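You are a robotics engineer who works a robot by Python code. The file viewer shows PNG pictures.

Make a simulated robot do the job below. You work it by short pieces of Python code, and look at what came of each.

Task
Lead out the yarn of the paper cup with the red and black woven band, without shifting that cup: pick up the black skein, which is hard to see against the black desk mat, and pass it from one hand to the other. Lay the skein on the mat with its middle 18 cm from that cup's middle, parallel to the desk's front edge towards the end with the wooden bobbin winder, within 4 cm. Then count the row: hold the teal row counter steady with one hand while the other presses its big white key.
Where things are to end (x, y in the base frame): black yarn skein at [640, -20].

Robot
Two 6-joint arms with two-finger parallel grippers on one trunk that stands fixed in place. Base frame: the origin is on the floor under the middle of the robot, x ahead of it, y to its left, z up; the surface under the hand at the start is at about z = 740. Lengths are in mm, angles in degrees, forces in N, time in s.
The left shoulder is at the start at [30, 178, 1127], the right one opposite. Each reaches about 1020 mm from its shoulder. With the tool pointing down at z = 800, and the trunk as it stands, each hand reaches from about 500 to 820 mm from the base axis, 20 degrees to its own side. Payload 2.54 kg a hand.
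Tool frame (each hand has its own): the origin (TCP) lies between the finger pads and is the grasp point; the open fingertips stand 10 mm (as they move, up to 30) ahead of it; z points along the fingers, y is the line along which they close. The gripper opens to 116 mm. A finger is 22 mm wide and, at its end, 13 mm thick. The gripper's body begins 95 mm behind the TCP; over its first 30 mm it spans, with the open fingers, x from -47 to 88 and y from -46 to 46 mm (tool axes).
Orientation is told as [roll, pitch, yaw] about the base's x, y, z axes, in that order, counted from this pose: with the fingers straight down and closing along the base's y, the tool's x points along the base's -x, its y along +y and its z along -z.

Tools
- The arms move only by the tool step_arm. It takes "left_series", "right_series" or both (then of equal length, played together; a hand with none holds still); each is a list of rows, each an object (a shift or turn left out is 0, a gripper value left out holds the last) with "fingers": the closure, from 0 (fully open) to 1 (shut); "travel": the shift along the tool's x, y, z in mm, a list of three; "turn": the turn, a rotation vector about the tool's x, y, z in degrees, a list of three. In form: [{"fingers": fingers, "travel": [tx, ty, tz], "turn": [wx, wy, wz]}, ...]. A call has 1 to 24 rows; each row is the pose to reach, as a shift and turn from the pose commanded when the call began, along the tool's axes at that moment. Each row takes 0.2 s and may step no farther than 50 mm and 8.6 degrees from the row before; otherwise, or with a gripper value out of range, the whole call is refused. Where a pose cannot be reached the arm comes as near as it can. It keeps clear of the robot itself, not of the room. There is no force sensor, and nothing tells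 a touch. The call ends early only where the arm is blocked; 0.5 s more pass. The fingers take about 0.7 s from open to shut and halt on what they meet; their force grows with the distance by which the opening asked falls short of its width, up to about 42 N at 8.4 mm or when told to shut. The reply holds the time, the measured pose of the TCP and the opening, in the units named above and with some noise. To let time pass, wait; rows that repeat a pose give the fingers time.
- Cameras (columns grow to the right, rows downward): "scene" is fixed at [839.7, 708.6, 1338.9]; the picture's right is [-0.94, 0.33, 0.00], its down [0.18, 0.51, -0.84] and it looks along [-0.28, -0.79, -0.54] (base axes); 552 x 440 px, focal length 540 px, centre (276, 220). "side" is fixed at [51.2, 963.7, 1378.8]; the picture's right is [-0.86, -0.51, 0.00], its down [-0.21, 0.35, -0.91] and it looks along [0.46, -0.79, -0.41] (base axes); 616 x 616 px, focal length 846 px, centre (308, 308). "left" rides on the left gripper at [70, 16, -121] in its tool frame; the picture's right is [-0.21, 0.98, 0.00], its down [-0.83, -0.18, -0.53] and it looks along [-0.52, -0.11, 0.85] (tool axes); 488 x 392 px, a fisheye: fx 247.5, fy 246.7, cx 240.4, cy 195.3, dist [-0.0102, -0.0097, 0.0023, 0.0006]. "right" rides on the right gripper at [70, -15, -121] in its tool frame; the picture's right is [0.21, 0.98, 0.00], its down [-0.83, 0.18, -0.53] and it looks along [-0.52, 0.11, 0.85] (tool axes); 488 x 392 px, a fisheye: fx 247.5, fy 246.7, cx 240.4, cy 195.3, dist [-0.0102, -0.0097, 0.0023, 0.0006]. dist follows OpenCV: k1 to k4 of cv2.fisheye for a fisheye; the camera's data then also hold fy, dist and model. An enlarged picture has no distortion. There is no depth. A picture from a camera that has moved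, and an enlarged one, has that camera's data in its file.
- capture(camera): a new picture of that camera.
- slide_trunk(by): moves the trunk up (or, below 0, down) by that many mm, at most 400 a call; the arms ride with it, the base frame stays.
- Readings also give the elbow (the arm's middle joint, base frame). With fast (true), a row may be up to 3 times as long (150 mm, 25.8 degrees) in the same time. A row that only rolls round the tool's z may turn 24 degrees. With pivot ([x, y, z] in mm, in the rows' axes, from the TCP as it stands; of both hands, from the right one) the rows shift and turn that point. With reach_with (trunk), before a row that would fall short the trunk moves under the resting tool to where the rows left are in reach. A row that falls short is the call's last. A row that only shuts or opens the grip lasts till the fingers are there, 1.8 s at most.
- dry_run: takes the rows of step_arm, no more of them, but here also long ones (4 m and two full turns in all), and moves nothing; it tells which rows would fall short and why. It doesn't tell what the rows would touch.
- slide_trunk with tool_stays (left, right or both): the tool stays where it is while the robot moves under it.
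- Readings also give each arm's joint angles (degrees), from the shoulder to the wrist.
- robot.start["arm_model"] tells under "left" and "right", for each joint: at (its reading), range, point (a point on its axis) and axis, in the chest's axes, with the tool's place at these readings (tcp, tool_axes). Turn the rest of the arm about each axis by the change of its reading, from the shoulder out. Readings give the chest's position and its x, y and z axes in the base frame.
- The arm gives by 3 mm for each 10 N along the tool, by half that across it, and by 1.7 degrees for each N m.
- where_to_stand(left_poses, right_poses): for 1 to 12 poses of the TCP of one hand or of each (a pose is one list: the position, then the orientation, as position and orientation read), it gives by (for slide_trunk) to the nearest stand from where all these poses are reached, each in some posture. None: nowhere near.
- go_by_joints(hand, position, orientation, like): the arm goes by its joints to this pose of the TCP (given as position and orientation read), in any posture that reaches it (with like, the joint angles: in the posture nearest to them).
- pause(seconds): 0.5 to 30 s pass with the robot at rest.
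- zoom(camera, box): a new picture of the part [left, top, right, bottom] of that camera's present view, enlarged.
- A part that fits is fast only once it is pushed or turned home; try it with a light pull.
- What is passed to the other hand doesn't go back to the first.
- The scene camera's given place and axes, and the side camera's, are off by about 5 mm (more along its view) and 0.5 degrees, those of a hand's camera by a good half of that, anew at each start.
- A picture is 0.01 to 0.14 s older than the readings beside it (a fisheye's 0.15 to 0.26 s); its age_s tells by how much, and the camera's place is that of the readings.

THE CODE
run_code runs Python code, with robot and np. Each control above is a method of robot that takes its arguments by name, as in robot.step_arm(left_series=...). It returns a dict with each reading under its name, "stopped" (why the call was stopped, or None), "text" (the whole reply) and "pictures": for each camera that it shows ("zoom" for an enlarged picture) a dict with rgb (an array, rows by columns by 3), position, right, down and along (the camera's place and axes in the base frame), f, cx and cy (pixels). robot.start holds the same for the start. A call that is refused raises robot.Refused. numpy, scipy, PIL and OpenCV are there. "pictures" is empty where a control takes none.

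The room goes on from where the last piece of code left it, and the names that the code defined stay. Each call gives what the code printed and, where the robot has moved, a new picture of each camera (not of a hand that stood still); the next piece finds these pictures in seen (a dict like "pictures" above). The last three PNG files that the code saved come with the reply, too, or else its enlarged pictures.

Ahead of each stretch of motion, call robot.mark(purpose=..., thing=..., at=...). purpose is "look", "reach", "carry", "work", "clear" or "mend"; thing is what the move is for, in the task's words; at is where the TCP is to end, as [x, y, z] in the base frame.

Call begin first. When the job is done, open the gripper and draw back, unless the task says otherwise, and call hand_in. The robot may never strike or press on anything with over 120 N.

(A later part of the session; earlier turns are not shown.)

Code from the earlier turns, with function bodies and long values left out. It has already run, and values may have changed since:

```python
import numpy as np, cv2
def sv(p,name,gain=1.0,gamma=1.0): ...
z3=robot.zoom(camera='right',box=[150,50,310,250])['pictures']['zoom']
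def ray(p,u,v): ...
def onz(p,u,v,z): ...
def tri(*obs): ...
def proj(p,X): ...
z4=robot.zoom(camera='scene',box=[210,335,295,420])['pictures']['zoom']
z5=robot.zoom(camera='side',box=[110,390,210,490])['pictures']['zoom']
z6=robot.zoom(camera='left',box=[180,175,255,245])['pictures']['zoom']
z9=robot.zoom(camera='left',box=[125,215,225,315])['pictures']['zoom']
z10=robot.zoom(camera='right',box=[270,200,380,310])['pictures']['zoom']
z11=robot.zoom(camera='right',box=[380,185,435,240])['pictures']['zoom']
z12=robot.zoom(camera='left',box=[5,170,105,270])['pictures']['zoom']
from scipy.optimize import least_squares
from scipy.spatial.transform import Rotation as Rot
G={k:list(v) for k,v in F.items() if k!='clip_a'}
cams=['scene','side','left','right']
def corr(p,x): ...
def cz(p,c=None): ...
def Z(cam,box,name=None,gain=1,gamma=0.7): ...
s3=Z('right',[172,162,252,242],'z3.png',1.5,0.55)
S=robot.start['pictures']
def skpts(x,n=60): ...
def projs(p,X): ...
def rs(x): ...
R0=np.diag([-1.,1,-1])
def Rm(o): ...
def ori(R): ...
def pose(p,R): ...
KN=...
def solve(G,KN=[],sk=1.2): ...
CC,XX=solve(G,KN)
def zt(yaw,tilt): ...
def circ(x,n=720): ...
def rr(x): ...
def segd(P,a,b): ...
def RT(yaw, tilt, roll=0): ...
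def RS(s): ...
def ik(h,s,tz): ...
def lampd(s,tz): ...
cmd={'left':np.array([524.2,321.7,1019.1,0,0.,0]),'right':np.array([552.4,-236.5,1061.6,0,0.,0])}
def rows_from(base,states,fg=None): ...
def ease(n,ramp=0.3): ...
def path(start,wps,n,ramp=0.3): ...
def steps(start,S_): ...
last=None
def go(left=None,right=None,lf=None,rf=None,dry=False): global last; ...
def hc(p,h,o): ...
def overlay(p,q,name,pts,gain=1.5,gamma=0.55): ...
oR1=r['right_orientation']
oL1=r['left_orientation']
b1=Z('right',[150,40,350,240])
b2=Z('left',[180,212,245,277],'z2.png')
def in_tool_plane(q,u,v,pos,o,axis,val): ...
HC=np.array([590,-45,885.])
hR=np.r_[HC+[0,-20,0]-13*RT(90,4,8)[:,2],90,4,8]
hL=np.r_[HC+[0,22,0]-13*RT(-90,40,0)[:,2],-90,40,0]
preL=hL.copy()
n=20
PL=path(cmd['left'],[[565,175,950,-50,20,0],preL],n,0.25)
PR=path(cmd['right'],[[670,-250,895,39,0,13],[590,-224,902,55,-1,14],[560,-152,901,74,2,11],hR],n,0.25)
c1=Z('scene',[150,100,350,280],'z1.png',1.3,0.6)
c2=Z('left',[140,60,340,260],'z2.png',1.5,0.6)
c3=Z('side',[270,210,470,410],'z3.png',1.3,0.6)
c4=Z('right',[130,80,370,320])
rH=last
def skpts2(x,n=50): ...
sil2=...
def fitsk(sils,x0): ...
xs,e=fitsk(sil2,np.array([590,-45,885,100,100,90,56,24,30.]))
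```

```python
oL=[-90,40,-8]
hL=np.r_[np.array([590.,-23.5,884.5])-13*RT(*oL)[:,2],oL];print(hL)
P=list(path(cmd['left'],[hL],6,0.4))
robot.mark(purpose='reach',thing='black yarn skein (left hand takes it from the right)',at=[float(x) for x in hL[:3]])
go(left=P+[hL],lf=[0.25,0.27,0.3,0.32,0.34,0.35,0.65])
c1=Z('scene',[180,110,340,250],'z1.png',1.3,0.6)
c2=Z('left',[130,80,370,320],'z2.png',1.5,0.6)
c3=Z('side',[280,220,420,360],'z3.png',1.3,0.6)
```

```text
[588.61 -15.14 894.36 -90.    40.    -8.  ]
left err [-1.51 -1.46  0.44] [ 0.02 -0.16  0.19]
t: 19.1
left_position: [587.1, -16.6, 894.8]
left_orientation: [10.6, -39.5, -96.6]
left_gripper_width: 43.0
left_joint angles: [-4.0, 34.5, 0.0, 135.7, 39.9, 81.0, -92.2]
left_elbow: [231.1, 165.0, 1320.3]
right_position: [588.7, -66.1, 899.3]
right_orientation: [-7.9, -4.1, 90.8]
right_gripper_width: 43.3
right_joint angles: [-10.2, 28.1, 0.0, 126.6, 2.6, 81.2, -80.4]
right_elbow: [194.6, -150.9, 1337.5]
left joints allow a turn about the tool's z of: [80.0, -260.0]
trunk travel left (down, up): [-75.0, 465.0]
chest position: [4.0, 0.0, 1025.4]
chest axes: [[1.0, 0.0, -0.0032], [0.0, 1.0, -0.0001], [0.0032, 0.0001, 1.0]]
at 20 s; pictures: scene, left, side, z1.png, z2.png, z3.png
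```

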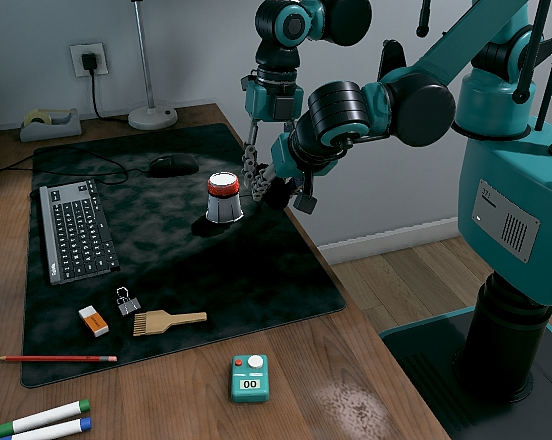

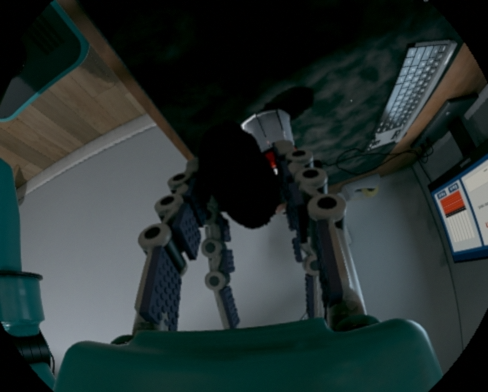

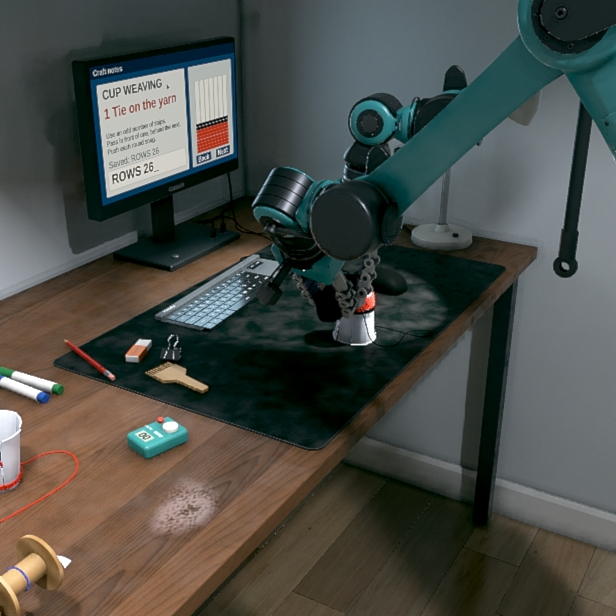

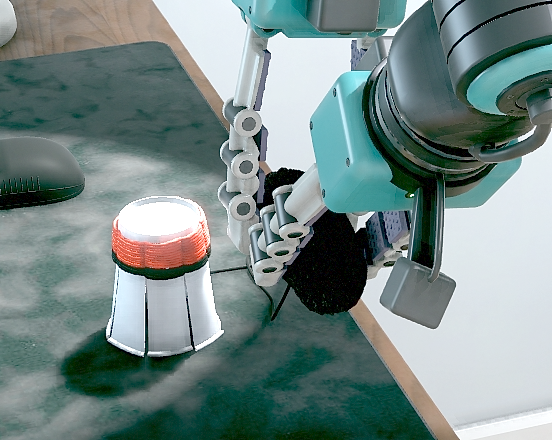

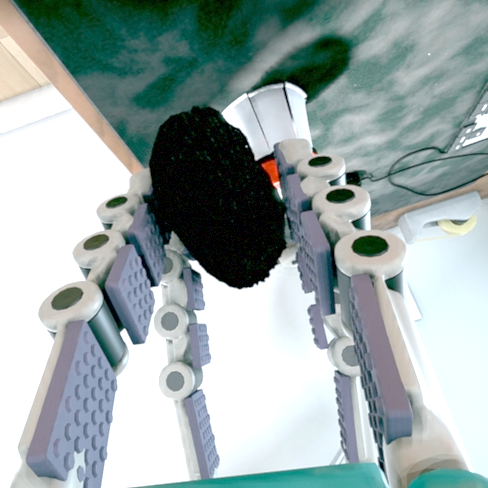

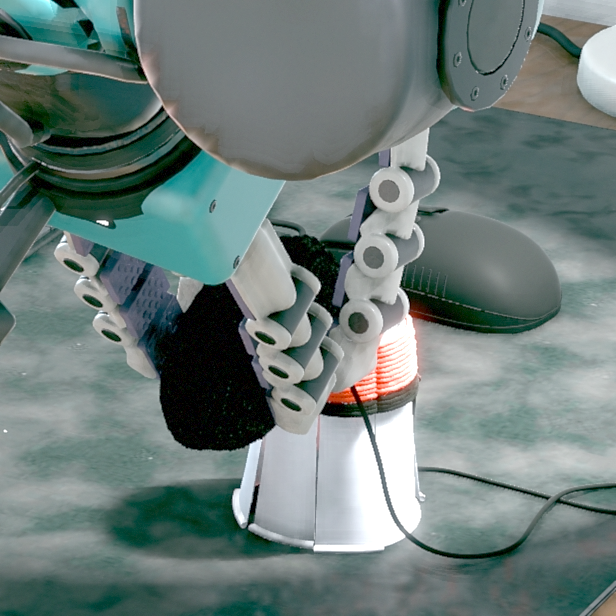

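```python
wR=np.array([590,-92,968,85,10,8.])
robot.mark(purpose='clear',thing='black yarn skein (right hand lets go)',at=[float(x) for x in wR[:3]])
P=list(path(cmd['right'],[wR],5,0.4))
go(right=[cmd['right'].copy()]+P,rf=[0.33]*6)
c1=Z('scene',[180,110,340,250],'z1.png',1.3,0.6)
c2=Z('left',[130,80,370,320],'z2.png',1.5,0.6)
c3=Z('side',[280,220,460,400],'z3.png',1.3,0.6)
```

```text
right err [ 0.5 -1.   1.8] [ 0.01  0.22 -0.07]
t: 21.9
left_position: [586.9, -16.2, 894.9]
left_orientation: [10.5, -39.5, -96.6]
left_gripper_width: 43.6
left_joint angles: [-4.0, 34.6, 0.0, 135.7, 39.9, 81.1, -92.2]
left_elbow: [231.1, 165.0, 1320.3]
right_position: [590.5, -93.0, 969.8]
right_orientation: [-7.9, -9.9, 86.3]
right_gripper_width: 77.9
right_joint angles: [-5.1, 21.5, 0.0, 116.3, 8.4, 80.5, -81.3]
right_elbow: [157.9, -166.9, 1356.7]
right joints allow a turn about the tool's z of: [250.0, -90.0]
trunk travel left (down, up): [-75.0, 465.0]
chest position: [3.9, -0.2, 1025.4]
chest axes: [[1.0, 0.0, -0.0032], [0.0, 1.0, 0.0001], [0.0032, -0.0001, 1.0]]
at 22 s; pictures: scene, right, side, z1.png, z2.png, z3.png
```

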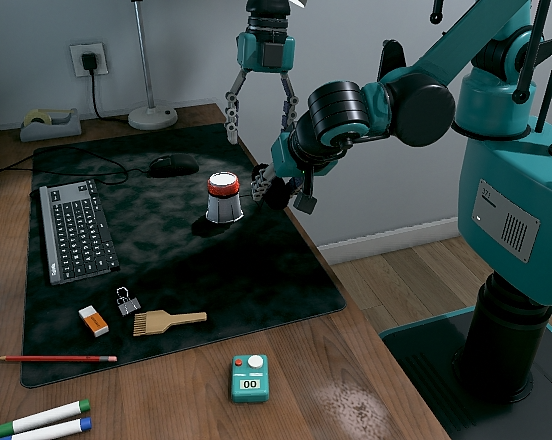

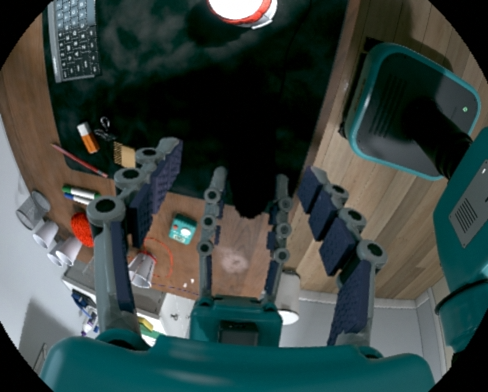

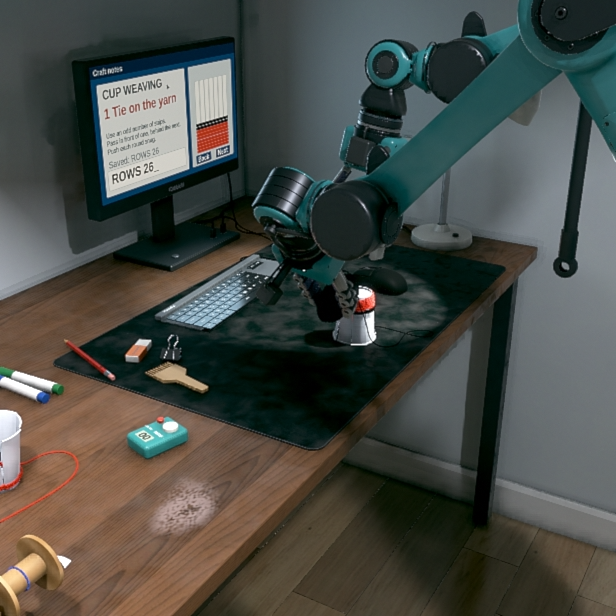

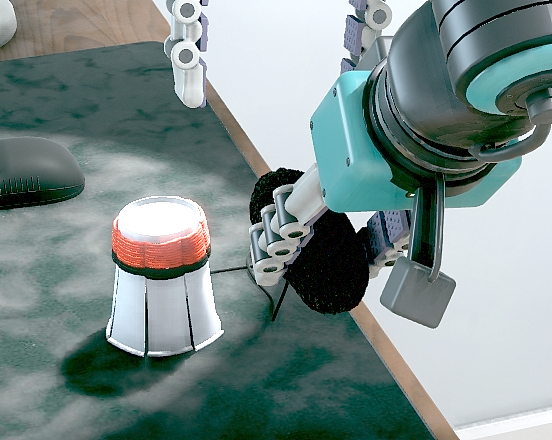

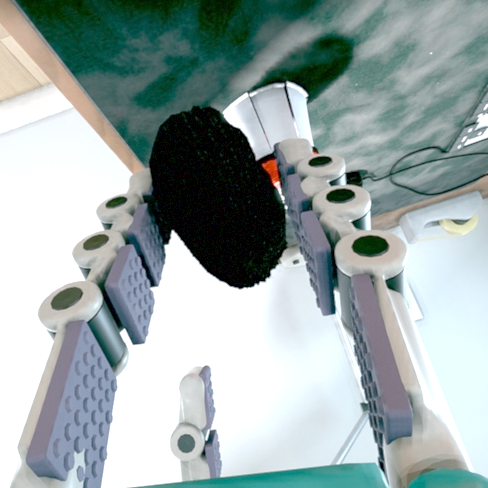

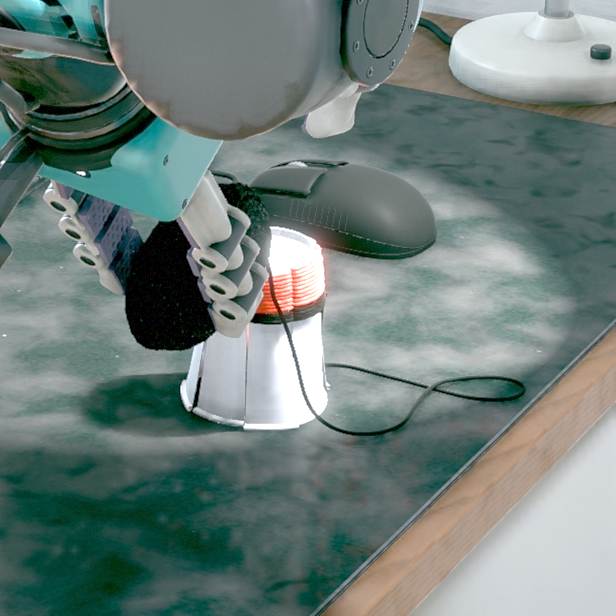

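```python
off=RS(hL).T@(np.array([590,-44,885.5])-hL[:3])
oP=[-90,40,-2]
pL=np.r_[np.array([639,-19,773.])-RT(*oP)@off,oP];print(off,pL)
robot.mark(purpose='carry',thing='black yarn skein',at=[float(x) for x in pL[:3]])
P=path(cmd['left'],[pL+np.array([-10,-5,45,0,0,-1]),pL],9,0.4)
go(left=P)
c1=Z('scene',[180,160,340,290],'z1.png',1.5,0.5)
c2=Z('left',[130,80,370,320],'z2.png',1.8,0.5)
c3=Z('side',[230,270,430,440],'z3.png',1.5,0.5)
```

```text
[-16.34   0.14  25.42] [638.55   9.86 781.96 -90.    40.    -2.  ]
left err [-2.15 -0.36  1.84] [-0.12  0.16 -0.16]
t: 24.1
left_position: [636.4, 9.5, 783.8]
left_orientation: [2.4, -40.1, -91.7]
left_gripper_width: 43.6
left_joint angles: [-1.0, 55.5, 0.0, 140.8, 40.1, 87.8, -90.7]
left_elbow: [323.2, 174.4, 1226.4]
right_position: [590.0, -92.8, 970.1]
right_orientation: [-8.1, -9.7, 86.3]
right_gripper_width: 77.9
right_joint angles: [-5.1, 21.4, 0.0, 116.3, 8.4, 80.5, -81.3]
right_elbow: [157.9, -166.9, 1356.7]
left joints allow a turn about the tool's z of: [80.0, -260.0]
trunk travel left (down, up): [-75.0, 465.0]
chest position: [3.3, -0.3, 1025.8]
chest axes: [[1.0, 0.0, -0.0029], [0.0, 1.0, -0.0001], [0.0029, 0.0001, 1.0]]
at 24 s; pictures: scene, left, side, z1.png, z2.png, z3.png
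```

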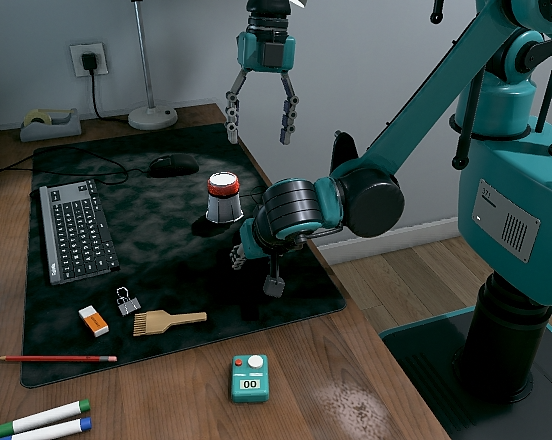

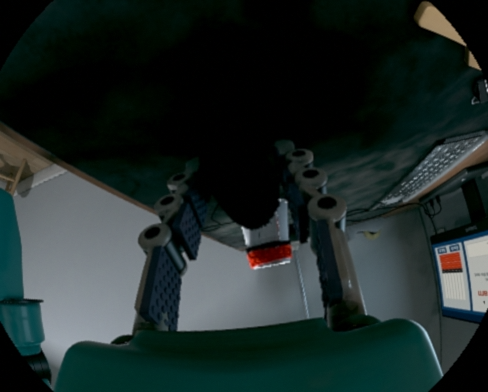

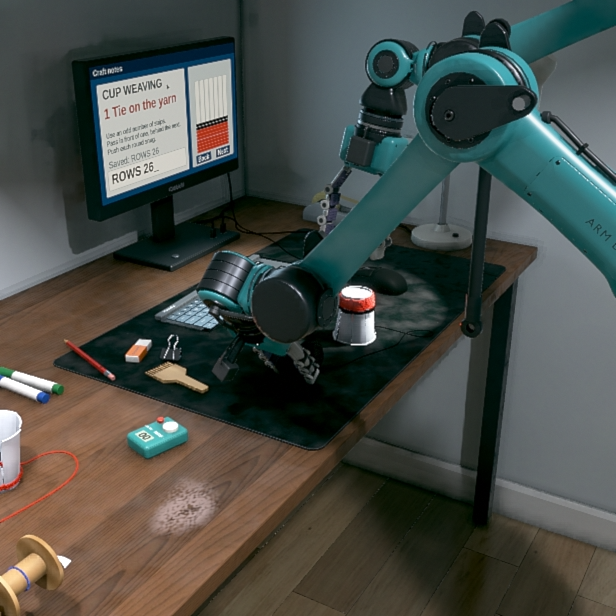

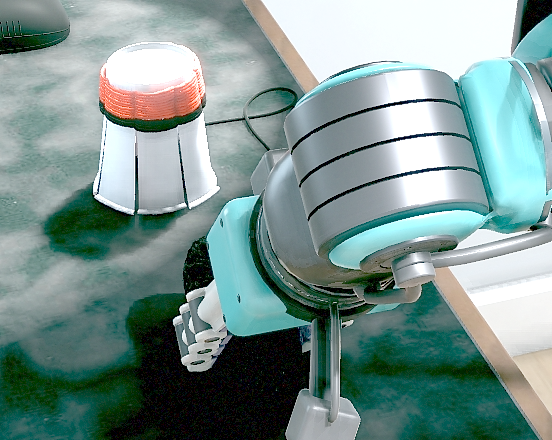

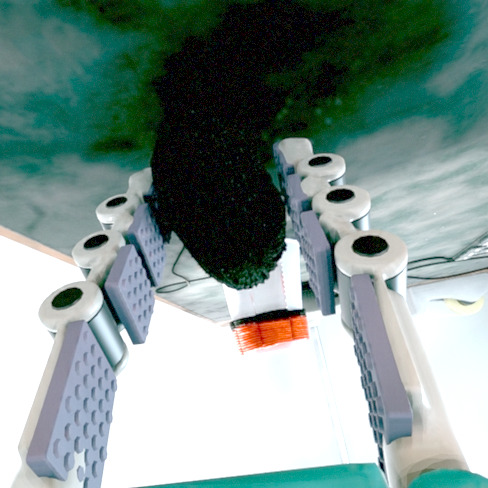

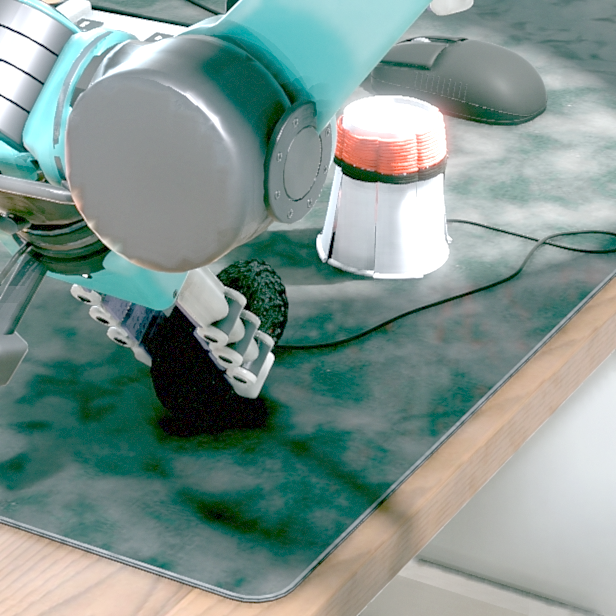

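```python
rP=last
for u,v in [(255,397),(274,355),(240,395)]: print('tip side',in_tool_plane(cz(c3),u,v,rP['left_position'],rP['left_orientation'],1,-30))
q=hc(c2,'left',rP['left_orientation'])
for u,v in [(274,143),(287,173)]: print('pad',in_tool_plane(q,u,v,rP['left_position'],rP['left_orientation'],1,21.8))
qb=hc(b2,'left',oL1)
silc=[(cz(z4),[(171,130),(168,220),(166,320),(200,351),(260,349),(330,345),(361,300),(358,210),(353,125),(210,106),(325,101)]),
(cz(z5),[(106,300),(108,335),(150,375),(200,415),(270,417),(370,372),(465,326),(481,285),(440,220),(390,186),(135,257),(200,226)]),
(qb,[(140,118),(260,125),(370,131),(406,190),(402,260),(398,310),(350,337),(230,332),(120,325),(91,270),(88,190)])]
def boxpts(x):
    cx,cy,yaw,a,b,z0,z1,r=x;u=np.random.RandomState(0).randn(150,3);u/=np.linalg.norm(u,axis=1)[:,None]
    L=np.concatenate([np.array([sx*(a-r),sy*(b-r),zz])+r*u for sx in(-1,1) for sy in(-1,1) for zz in(z0+r,z1-r)])
    return L@Rot.from_euler('z',yaw,degrees=True).as_matrix().T+[cx,cy,0]
def rb(x):
    r=[];X=boxpts(x)
    for q,pts in silc:
        U,zc=projs(q,X);H=cv2.convexHull(U.astype(np.float32))
        r+=[cv2.pointPolygonTest(H,(float(u),float(v)),True)*zc/q['f'] for u,v in pts]
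    return np.r_[r,(x[7]-4)/0.5,(x[6]-765.3)/1]
s=least_squares(rb,[714,233,73,36,24,742,765,4],diff_step=1e-4);print(s.x,np.std(s.fun));BX=s.x
qs=cz(S['left'])
print('other cup',onz(qs,310,235,745),onz(qs,316,255,830),'red yarn',onz(qs,265,230,744),'red skein',onz(qs,285,295,770),'markers',onz(qs,229,280,750),onz(qs,241,278,750))
```

```text
tip side [  9.31 -30.    31.02]
tip side [-14.05 -30.    30.86]
tip side [ 15.36 -30.    15.04]
pad [23.64 21.8  -1.84]
pad [ 29.34  21.8  -36.94]
[712.02 231.88  73.09  34.48  24.78 743.43 764.41   4.19] 0.6719707687766867
other cup [832.51 407.58 745.  ] [806.23 402.12 830.  ] red yarn [795.25 312.61 744.  ] red skein [1010.7   331.32  770.  ] markers [936.69 198.72 750.  ] [934.78 230.1  750.  ]
at 24 s; pictures: none, as the robot has not moved
```

```python
bL=pL.copy();bL[:3]+=np.array([3,52,62]);bL[3:]=[-92,36,0]
robot.mark(purpose='clear',thing='black yarn skein',at=[float(x) for x in bL[:3]])
P=list(path(cmd['left'],[bL],5,0.4))
go(left=[pL]+P,lf=[0.22]*6)
c1=Z('scene',[180,160,340,290],'z1.png',1.5,0.5)
c2=Z('left',[130,40,370,280],'z2.png',1.8,0.5)
c3=Z('side',[230,270,430,440],'z3.png',1.5,0.5)
```

```text
left err [-0.95 -1.46  0.04] [ 0.11  0.32 -0.03]
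t: 26.4
left_position: [640.6, 60.4, 844.0]
left_orientation: [-0.4, -35.9, -91.8]
left_gripper_width: 90.4
left_joint angles: [2.5, 48.7, 0.0, 130.9, 35.8, 92.6, -93.6]
left_elbow: [295.7, 187.2, 1261.7]
right_position: [590.5, -92.7, 969.9]
right_orientation: [-8.0, -9.7, 86.3]
right_gripper_width: 77.9
right_joint angles: [-5.1, 21.4, 0.0, 116.3, 8.4, 80.5, -81.3]
right_elbow: [157.9, -166.9, 1356.7]
left joints allow a turn about the tool's z of: [70.0, -260.0]
trunk travel left (down, up): [-75.0, 465.0]
chest position: [3.8, -0.2, 1025.7]
chest axes: [[1.0, 0.0, -0.0034], [0.0, 1.0, -0.0002], [0.0034, 0.0002, 1.0]]
at 26 s; pictures: scene, left, side, z1.png, z2.png, z3.png
```

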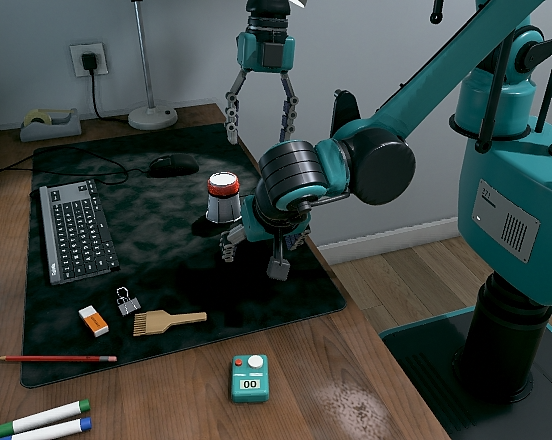

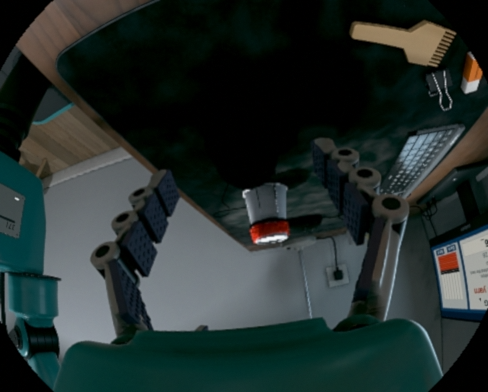

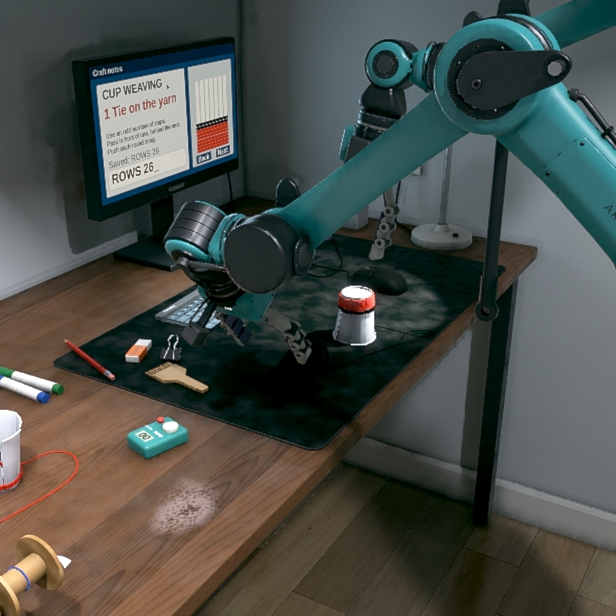

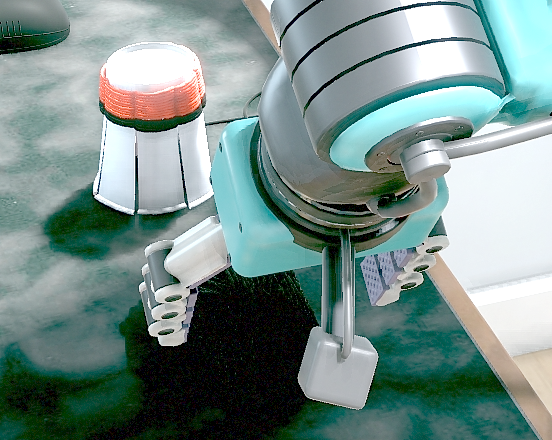

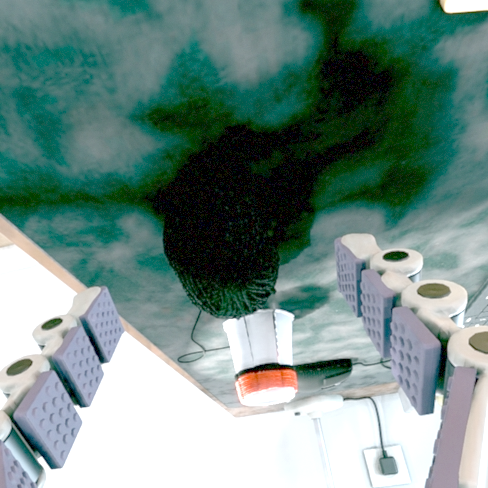

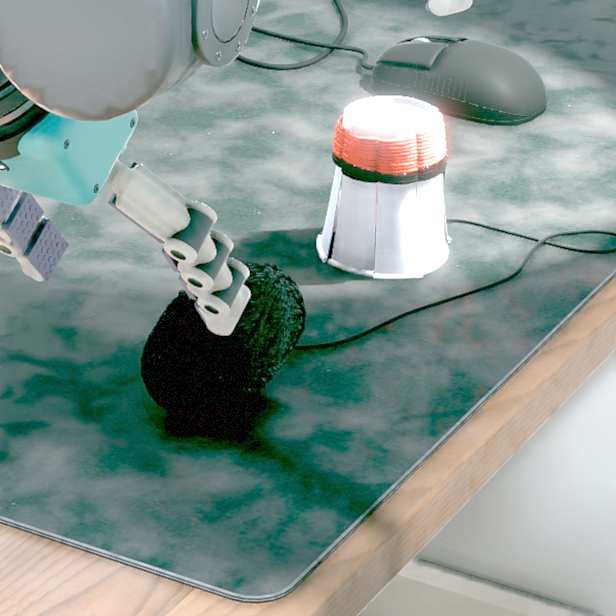

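```python
rB=last
sil3=[(cz(c3),[(141,362),(152,330),(178,295),(265,263),(295,283),(305,312),(295,348),(270,382),(155,400)]),
(hc(c2,'left',rB['left_orientation']),[(163,240),(175,280),(200,308),(230,318),(262,310),(277,285),(279,255)])]
xs,e=fitsk(sil3,np.array([637,-19,773,100,100,90,56,33,29.]));print(xs,e)
ang=np.radians(73.1);vC=np.array([np.cos(ang),np.sin(ang),0]);wC=np.array([np.sin(ang),-np.cos(ang),0])
CT=np.array([711.5,232.3,0]);KEY=np.array([699.3,218.8,768.8])
print('key rel',(KEY-CT)@vC,(KEY-CT)@wC)
oH=[-106.9,20,0]
gL=np.r_[CT+18*vC+[0,0,757.5]-22.5*RT(*oH)[:,2],oH];print('hold',gL,ik('left',gL,1026)[0])
hovL=gL.copy();hovL[:3]+=[0,0,48]
oK=[76,25,0]
def tcp_for_edge(E,o,L=30.5): 
    R=RT(*o);return np.r_[np.array(E)-R@np.array([9.0,0,L]),o]
kR=tcp_for_edge(KEY-2*wC,oK);print('key',kR,ik('right',kR,1026)[0])
hovR=kR.copy();hovR[:3]+=np.array([0,0,45])-22*vC
n=13
PL=path(cmd['left'],[[685,175,858,-100,27,0],hovL],n,0.35)
PR=path(cmd['right'],[[645,55,925,80,19,3],hovR],n,0.35)
print(steps(cmd['left'],PL),steps(cmd['right'],PR))
print([round(np.linalg.norm(a[:3]-b[:3])) for a,b in zip(PL,PR)])
go(left=list(PL)+[gL,gL],right=list(PR)+[hovR,kR],dry=True);
```

```text
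[635.16 -21.2  770.61 108.32 103.35  94.7   54.84  33.13  29.49] 0.5978572827071358
key rel -16.463550146676397 -7.748646111926443
hold [ 718.97  256.89  778.64 -106.9    20.      0.  ] [ 12.5  70.9 114.3  99.7]
key [696.24 214.79 800.25  76.    25.     0.  ] [ 24.5  64.5 118.8  74.8]
(np.float64(24.2), np.float64(2.5)) (np.float64(36.5), np.float64(2.5))
[203, 197, 185, 170, 153, 137, 122, 108, 95, 84, 77, 73, 72]
every row is in reach
at 26 s; pictures: scene, side
```

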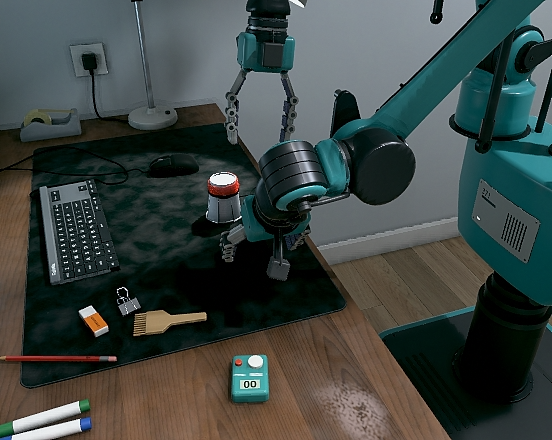

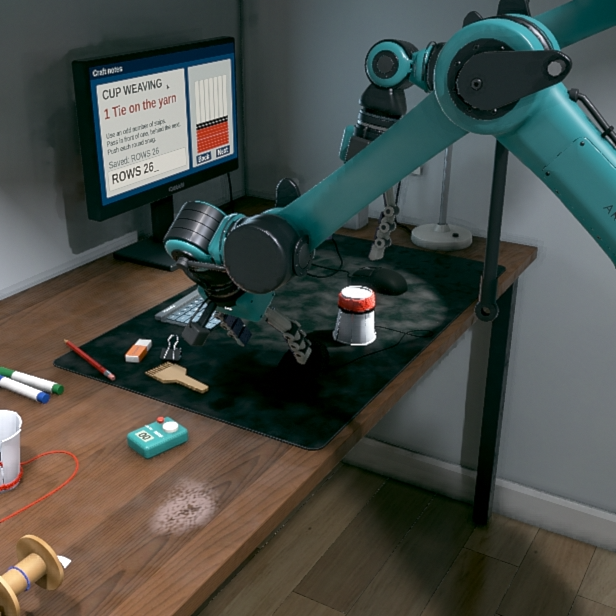

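```python
robot.mark(purpose='reach',thing='teal row counter',at=[float(x) for x in gL[:3]])
go(left=PL,right=PR,lf=list(np.linspace(0.23,0.36,n)),rf=list(np.minimum(1,np.linspace(0.4,1.25,n))))
d1=Z('scene',[185,270,325,410],'z1.png',1.1,0.7)
d2=Z('left',[160,50,330,220],'z2.png',1.1,0.7)
d3=Z('right',[170,60,330,220],'z3.png',1.1,0.7)
d4=Z('side',[90,310,260,480])
```

```text
left err [-0.37  0.31  0.76] [-0.22 -0.03 -0.17]
right err [ 1.05 -0.34  3.45] [-0.22 -0.04 -0.04]
t: 30.5
left_position: [718.6, 257.2, 827.4]
left_orientation: [0.1, -20.2, -107.1]
left_gripper_width: 73.5
left_joint angles: [12.6, 64.9, 0.0, 110.6, 17.7, 99.5, -118.2]
left_elbow: [343.6, 247.2, 1177.6]
right_position: [690.9, 193.4, 848.7]
right_orientation: [-0.1, -24.8, 76.0]
right_gripper_width: 0.0
right_joint angles: [-23.2, 56.8, 0.0, 116.7, 20.1, 75.1, -55.6]
right_elbow: [301.2, -61.9, 1219.6]
left joints allow a turn about the tool's z of: [50.0, -290.0]
right joints allow a turn about the tool's z of: [220.0, -110.0]
trunk travel left (down, up): [-75.0, 465.0]
chest position: [5.1, 1.2, 1025.1]
chest axes: [[1.0, 0.0, -0.0042], [0.0, 1.0, -0.0014], [0.0042, 0.0014, 1.0]]
at 31 s; pictures: scene, right, left, side, z1.png, z2.png, z3.png
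```

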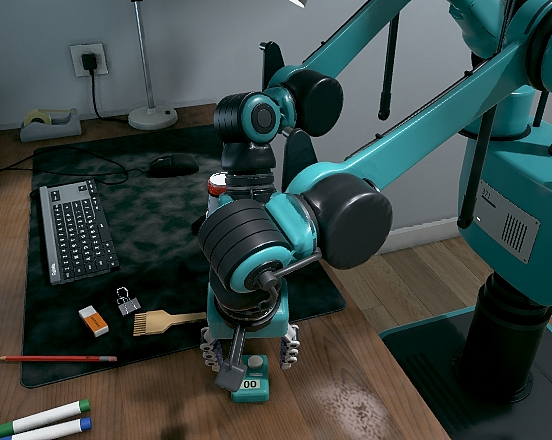

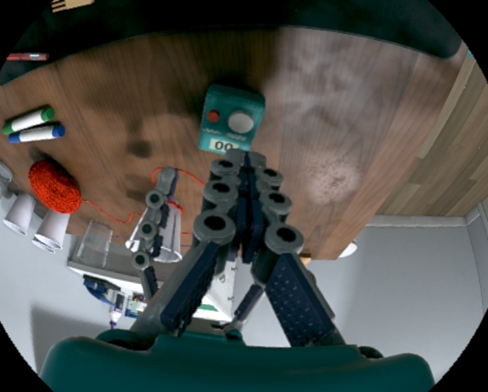

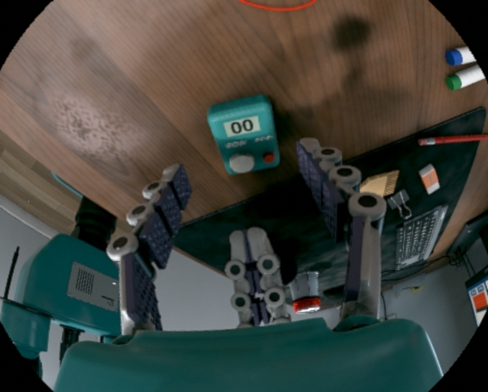

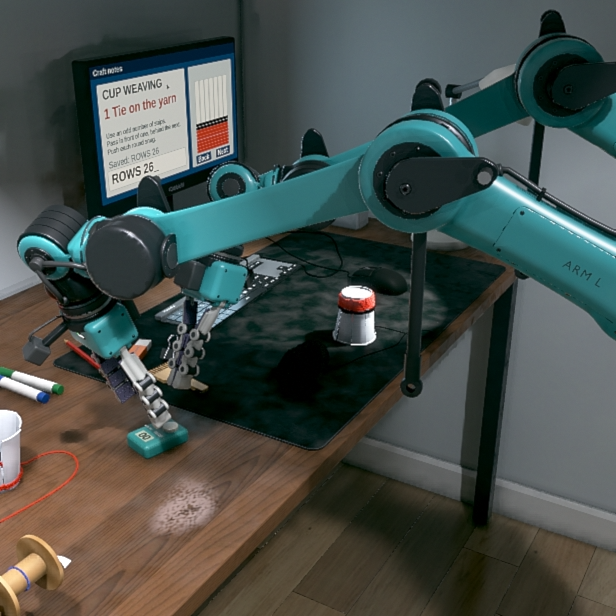

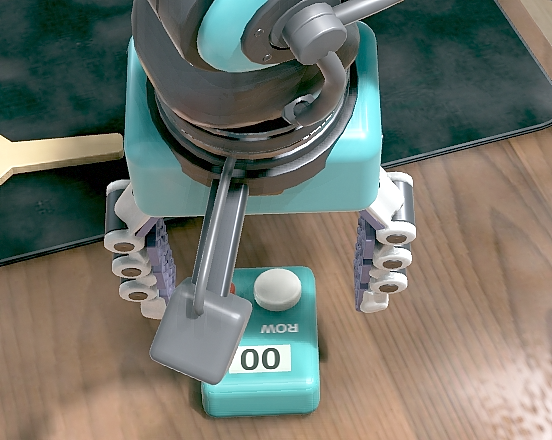

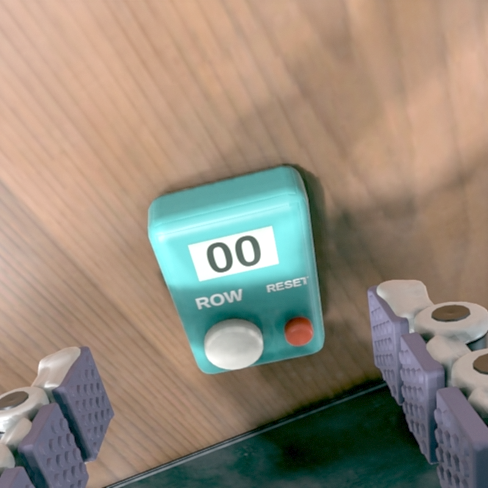

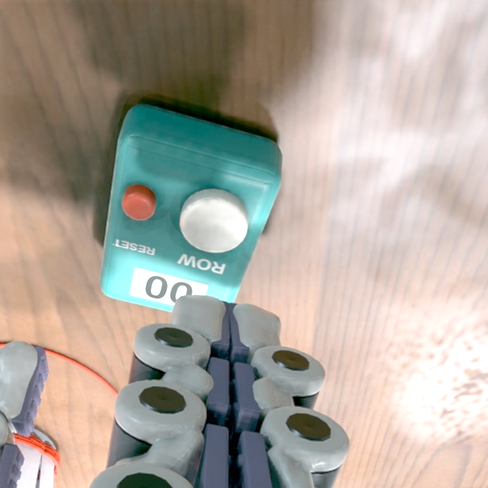

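```python
rC=last
qL=hc(d2,'left',rC['left_orientation']);qR=hc(d3,'right',rC['right_orientation']);qS=cz(d1)
ft={'white':((qL,234,349),(qR,214,225),(qS,277.5,286.5)),'red':((qL,299,333),(qR,139,203)),
'd1':((qL,279,263),(qR,134,267)),'d2':((qL,198,281),(qR,208,284),(qS,291,344.5)),'d3':((qL,188,245),(qS,291,371)),'d4':((qL,272,226),(qR,129,296))}
for k,o in ft.items(): print(k,tri(*o),XX[k],[onz(q,u,v,XX[k][2]).round(1) for q,u,v in o])
d5=Z('left',[205,210,305,310],'z1.png',1.4,0.6)
d6=Z('side',[140,320,230,410],'z2.png',1.4,0.6)
d7=Z('right',[205,130,290,215],'z3.png',1.4,0.6)
```

```text
white (array([700.5, 217.1, 767.6]), [3.0, 2.4, 0.6]) [699.93 218.4  768.75] [array([704. , 217.8, 768.8]), array([698.1, 217.2, 768.8]), array([700.1, 218. , 768.8])]
red (array([723.9, 210.8, 766.3]), [2.7, 2.7]) [722.46 211.63 769.25] [array([727.2, 212.7, 769.3]), array([720.5, 209.2, 769.3])]
d1 (array([730. , 239.9, 763.4]), [2.6, 2.6]) [728.52 240.21 765.66] [array([732.9, 240.8, 765.7]), array([726.9, 238.5, 765.7])]
d2 (array([703.8, 246.6, 763.4]), [2.7, 2.0, 0.8]) [703.88 247.87 765.4 ] [array([707.4, 248.2, 765.4]), array([701.7, 245.6, 765.4]), array([703.5, 247.8, 765.4])]
d3 (array([706.3, 252.8, 753.3]), [1.6, 1.6]) [707.68 261.06 765.27] [array([711.8, 261.4, 765.3]), array([707.8, 260.9, 765.3])]
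d4 (array([734. , 253.7, 763.9]), [2.6, 2.6]) [732.53 253.58 765.57] [array([736.8, 254. , 765.6]), array([730.9, 252.7, 765.6])]
at 31 s; pictures: z1.png, z2.png, z3.png
```

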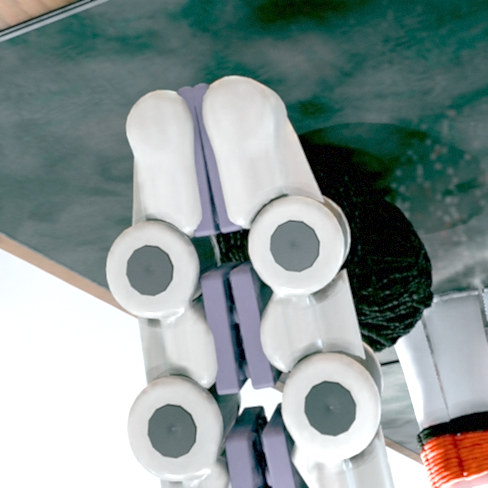

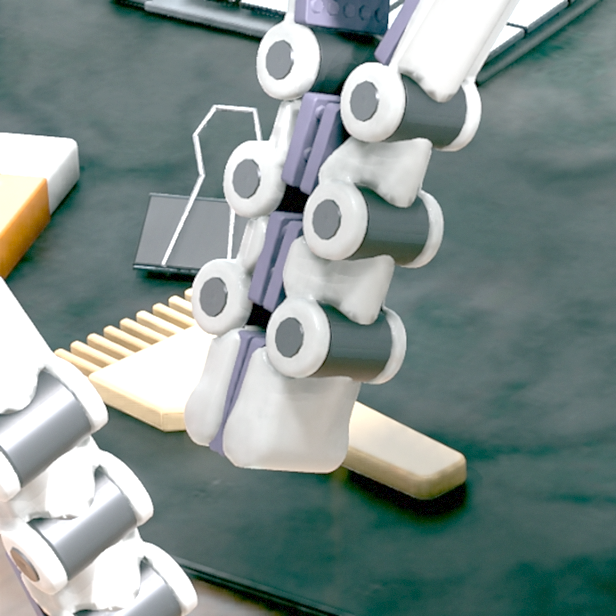

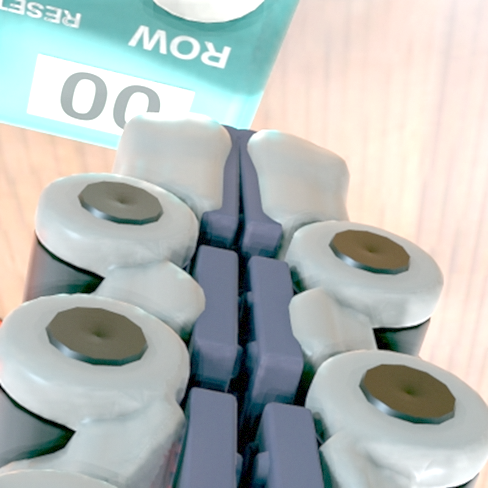

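```python
for p in (z3,z10,z11,s3): p['o']=[0,0.1,0.1]
for p in (z6,z9,z12): p['o']=[0,0,0]
b2['o']=oL1;b1['o']=oR1
for p in (d2,d5): p['o']=rC['left_orientation']
for p in (d3,d7): p['o']=rC['right_orientation']
S['left']['o']=[0,0,0];S['right']['o']=[0,0.1,0.1]
def cq(p,C):
    x=C[p['cam']]
    if p['cam'] in('left','right'):
        R=Rm(p['o'])@R0.T;return corr(p,np.r_[R@x[:3],R@x[3:]])
    return corr(p,x)
G2={k:list(v) for k,v in G.items()}
for k,uv in dict(white=(168,246),red=(171,322),d1=(301,310),d2=(304,225),d3=(367,229),d4=(362,313)).items(): G2[k].append((b2,*uv))
G2['white']+=[(d2,234,349),(d3,214,225),(d1,277.5,286.5)];G2['red']+=[(d2,299,333),(d3,139,203)]
G2['d1']+=[(d2,279,263),(d3,134,267)];G2['d2']+=[(d2,198,281),(d3,208,284),(d1,291,344.5)];G2['d3']+=[(d2,188,245),(d1,291,371)];G2['d4']+=[(d2,272,226),(d3,129,296)]
G2['speck2'].append((b1,363,278))
pLc,RLc=np.array(rC['left_position']),Rm(rC['left_orientation']);pRc,RRc=np.array(rC['right_position']),Rm(rC['right_orientation'])
keys=list(G2);X0=np.array([XX[k] for k in keys])
def res(x,parts=False):
    C=dict(zip(cams,x[:24].reshape(4,6)));e=x[24:30];X=x[30:].reshape(-1,3);r=[]
    def add(p,u,v,P,s):
        o,d=ray(cq(p,C),u,v);r.extend(np.cross(d,np.array(P)-o)/s)
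    for k,P in zip(keys,X):
        for p,u,v in G2[k]: add(p,u,v,P,0.8)
    for P,ob in KN:
        for p,u,v in ob: add(p,u,v,P,1.2)
    n0=len(r)
    # left finger pads (own camera), right shut tip (own camera, left camera, side camera)
    add(d2,81,347,pLc+RLc@[11,-36.75,e[0]],0.5);add(d2,369,288,pLc+RLc@[11,36.75,e[0]],0.5)
    add(d7,240,129,pRc+RRc@[11,0,e[1]],0.4);add(d5,194,86,pRc+RRc@[-11,0,e[1]],0.8);add(d6,216,450,pRc+RRc@[-11,0,e[1]],1.2)
    for sg,a,b,c in [(-1,(121,200),(295,245),(213,297)),(1,(369,249),(149,271),(289,337))]:
        add(d7,*a,pRc+RRc@[e[2],sg*e[3],e[4]],0.4);add(d5,*b,pRc+RRc@[-e[2],sg*e[3],e[4]],0.8);add(d6,*c,pRc+RRc@[-e[2],sg*e[3],e[4]],1.2)
    if parts: return np.array(r[:n0]),np.array(r[n0:]).reshape(-1,3)
    r.append(e[5])
    for i,c in enumerate(cams):
        s=1 if i<2 else 0.55
        r+=list(C[c][:3]/(4*s))+list(C[c][3:]/(0.35*s))
    return np.array(r)
s=least_squares(res,np.r_[np.concatenate([CC[c] for c in cams]),[22,30,14,13,3,0],X0.ravel()],loss='soft_l1')
C2=dict(zip(cams,s.x[:24].reshape(4,6)));X2=dict(zip(keys,s.x[30:].reshape(-1,3)))
print(C2,s.x[24:30],s.cost);print({k:v.round(1) for k,v in X2.items()})
a,b=res(s.x,True);print(a.std(),np.linalg.norm(b,axis=1))
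for k in('white','red','d1','d2','d4'): print(k,tri(*[(cq(p,C2),u,v) for p,u,v in G2[k]]))
```

```text
{'scene': array([-0.05,  6.8 ,  2.08,  0.24, -0.68, -0.03]), 'side': array([-1.16,  2.89, -6.65, -0.08,  0.  , -0.24]), 'left': array([ 2.92, -1.53,  0.85, -0.13,  0.15, -0.2 ]), 'right': array([ 4.33,  0.53, -2.96, -0.25, -0.  , -0.17])} [19.33 25.69 12.23 11.96 -1.57 -0.  ] 36.85027543409288
{'white': array([701. , 216.2, 767.1]), 'red': array([723.8, 209.3, 767. ]), 'd1': array([729.8, 238. , 763.6]), 'd2': array([704.8, 245.7, 763.5]), 'd3': array([708.8, 258.9, 763.4]), 'd4': array([733.8, 251.5, 763.7]), 'comb_t1': array([847.2,  43.3, 746.8]), 'comb_t2': array([855.1,  86.9, 746.6]), 'pencil_tip': array([1047.1,   68.9,  749.3]), 'pencil_end': array([883.9, 128.5, 748.9]), 'eraser_c': array([910.8,   6.7, 755.6]), 'cuptop': array([ 634.5, -202. ,  824.5]), 'speck1': array([ 785.5, -200.3,  744.4]), 'speck2': array([ 722.4, -208.3,  743.8])}
0.5060293261040825 [4.4  0.85 0.63 0.9  0.49 0.35 0.62 0.75 0.34 0.73 0.69]
white (array([701. , 216.2, 767.1]), [0.2, 0.5, 0.1, 0.4, 0.7, 0.7, 0.3, 0.1])
red (array([723.8, 209.3, 767. ]), [0.3, 0.8, 0.6, 0.6, 1.1, 0.3, 0.7])
d1 (array([729.9, 238. , 763.6]), [0.3, 0.1, 0.9, 0.2, 0.9, 0.2, 0.2])
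d2 (array([704.8, 245.7, 763.5]), [0.0, 0.4, 1.0, 0.5, 0.6, 0.4, 0.5, 0.3])
d4 (array([733.8, 251.5, 763.7]), [0.2, 0.4, 0.9, 0.2, 0.9, 0.2, 0.4])
at 31 s; pictures: none, as the robot has not moved
```

```python
silc=[(cq(z4,C2),silc[0][1]),(cq(z5,C2),silc[1][1]),(cq(b2,C2),silc[2][1]),
(cq(d2,C2),[(180,190),(270,169),(148,228),(165,285),(190,350),(309,215),(318,285),(325,335),(230,371),(300,357)]),
(cq(d3,C2),[(160,107),(255,134),(281,175),(255,245),(117,145),(108,215),(101,280),(130,303)])]
def rb(x):
    r=[];X=boxpts(x)
    for q,pts in silc:
        U,zc=projs(q,X);H=cv2.convexHull(U.astype(np.float32))
        r+=[cv2.pointPolygonTest(H,(float(u),float(v)),True)*zc/q['f'] for u,v in pts]
    return np.r_[r,(x[7]-4)/0.5,(x[6]-763.3)/1]
s_=least_squares(rb,BX,diff_step=1e-4);print(s_.x,np.std(s_.fun));BX=s_.x
ang=np.radians(BX[2]);vC=np.array([np.cos(ang),np.sin(ang),0]);wC=np.array([np.sin(ang),-np.cos(ang),0])
CT=np.array([BX[0],BX[1],0]);KEY=X2['white']
oH=[BX[2]-180,20,0]
gL=np.r_[CT+18*vC+[0,0,756.5]-22*RT(*oH)[:,2],oH];print('hold',gL,cmd['left'])
q=cq(d2,C2)
overlay(d2,q,'z1.png',[(boxpts(BX),(255,0,0))]+[(pLc+RLc@[11,y,z],(255,255,0)) for y in(-36.75,36.75) for z in (20,0)],1.1,0.7)
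q=cq(d5,C2)
overlay(d5,q,'z2.png',[(pRc+RRc@[-11,y,z],(255,0,0)) for y in(-13,0,13) for z in (30,27,24)],1.1,0.7)
q=cq(d6,C2)
overlay(d6,q,'z3.png',[(pRc+RRc@[x,y,z],(255,0,0)) for x in(-11,11) for y in(7,) for z in (30,27,24)],1.1,0.7)
```

```text
[713.51 229.22  73.32  34.74  24.98 741.48 762.64   4.26] 0.5049919315097352
hold [ 720.84  253.67  777.17 -106.68   20.      0.  ] [ 718.97  256.89  826.64 -106.9    20.      0.  ]
at 31 s; pictures: z1.png, z2.png, z3.png
```

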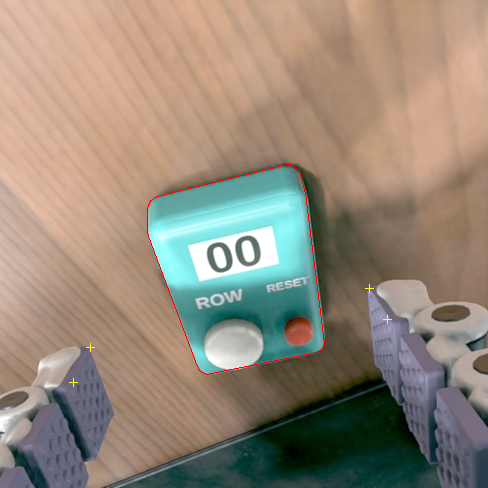

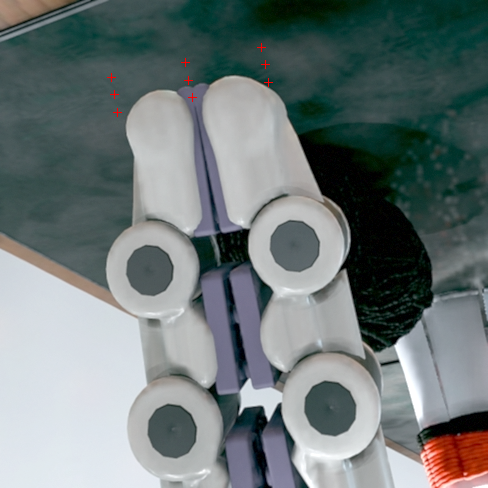

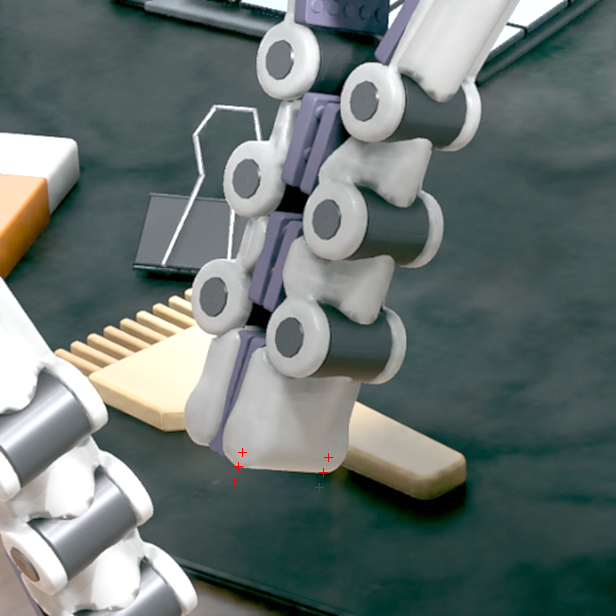

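```python
gL[2]=775.8;gL[:3]+=0.3*wC
oK=[75,25,0]
def tcp_for_edge(E,o): return np.r_[np.array(E)-RT(*o)@np.array([9.5,0,26.8]),o]
kR=tcp_for_edge(KEY-1.5*wC-1.5*vC,oK);print('touch',kR)
aR=kR+np.array([-0.5,0,9,0,0,0])
robot.mark(purpose='reach',thing='teal row counter (left holds it, right over its white key)',at=[float(x) for x in gL[:3]])
PL=list(path(cmd['left'],[gL],6,0.4));PR=list(path(cmd['right'],[aR],6,0.4))
go(left=PL+[gL],right=PR+[aR],lf=[0.36,0.37,0.38,0.39,0.4,0.4,0.63])
d2=Z('left',[165,100,335,270],'z1.png',1.2,0.7)
d3=Z('right',[185,90,305,210],'z2.png',1.2,0.7)
d4=Z('side',[105,370,215,480],'z3.png',1.2,0.7)
```

```text
touch [698.45 212.54 795.4   75.    25.     0.  ]
left err [-0.43 -0.39  1.4 ] [-0.03 -0.09 -0.08]
right err [ 0.65 -0.24  1.5 ] [-0.   0.   0.2]
t: 32.8
left_position: [720.7, 253.2, 777.2]
left_orientation: [0.1, -20.0, -106.8]
left_gripper_width: 42.6
left_joint angles: [12.2, 69.4, 0.0, 115.2, 17.8, 99.4, -117.5]
left_elbow: [353.9, 244.7, 1154.7]
right_position: [698.6, 212.3, 805.9]
right_orientation: [0.0, -25.0, 75.2]
right_gripper_width: 0.0
right_joint angles: [-24.3, 62.8, 0.0, 118.7, 19.9, 74.3, -53.7]
right_elbow: [315.4, -48.1, 1188.7]
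left joints allow a turn about the tool's z of: [50.0, -290.0]
right joints allow a turn about the tool's z of: [220.0, -110.0]
trunk travel left (down, up): [-75.0, 465.0]
chest position: [5.1, 1.3, 1025.1]
chest axes: [[1.0, 0.0, -0.0043], [0.0, 1.0, -0.0014], [0.0043, 0.0014, 1.0]]
at 33 s; pictures: scene, right, left, side, z1.png, z2.png, z3.png
```

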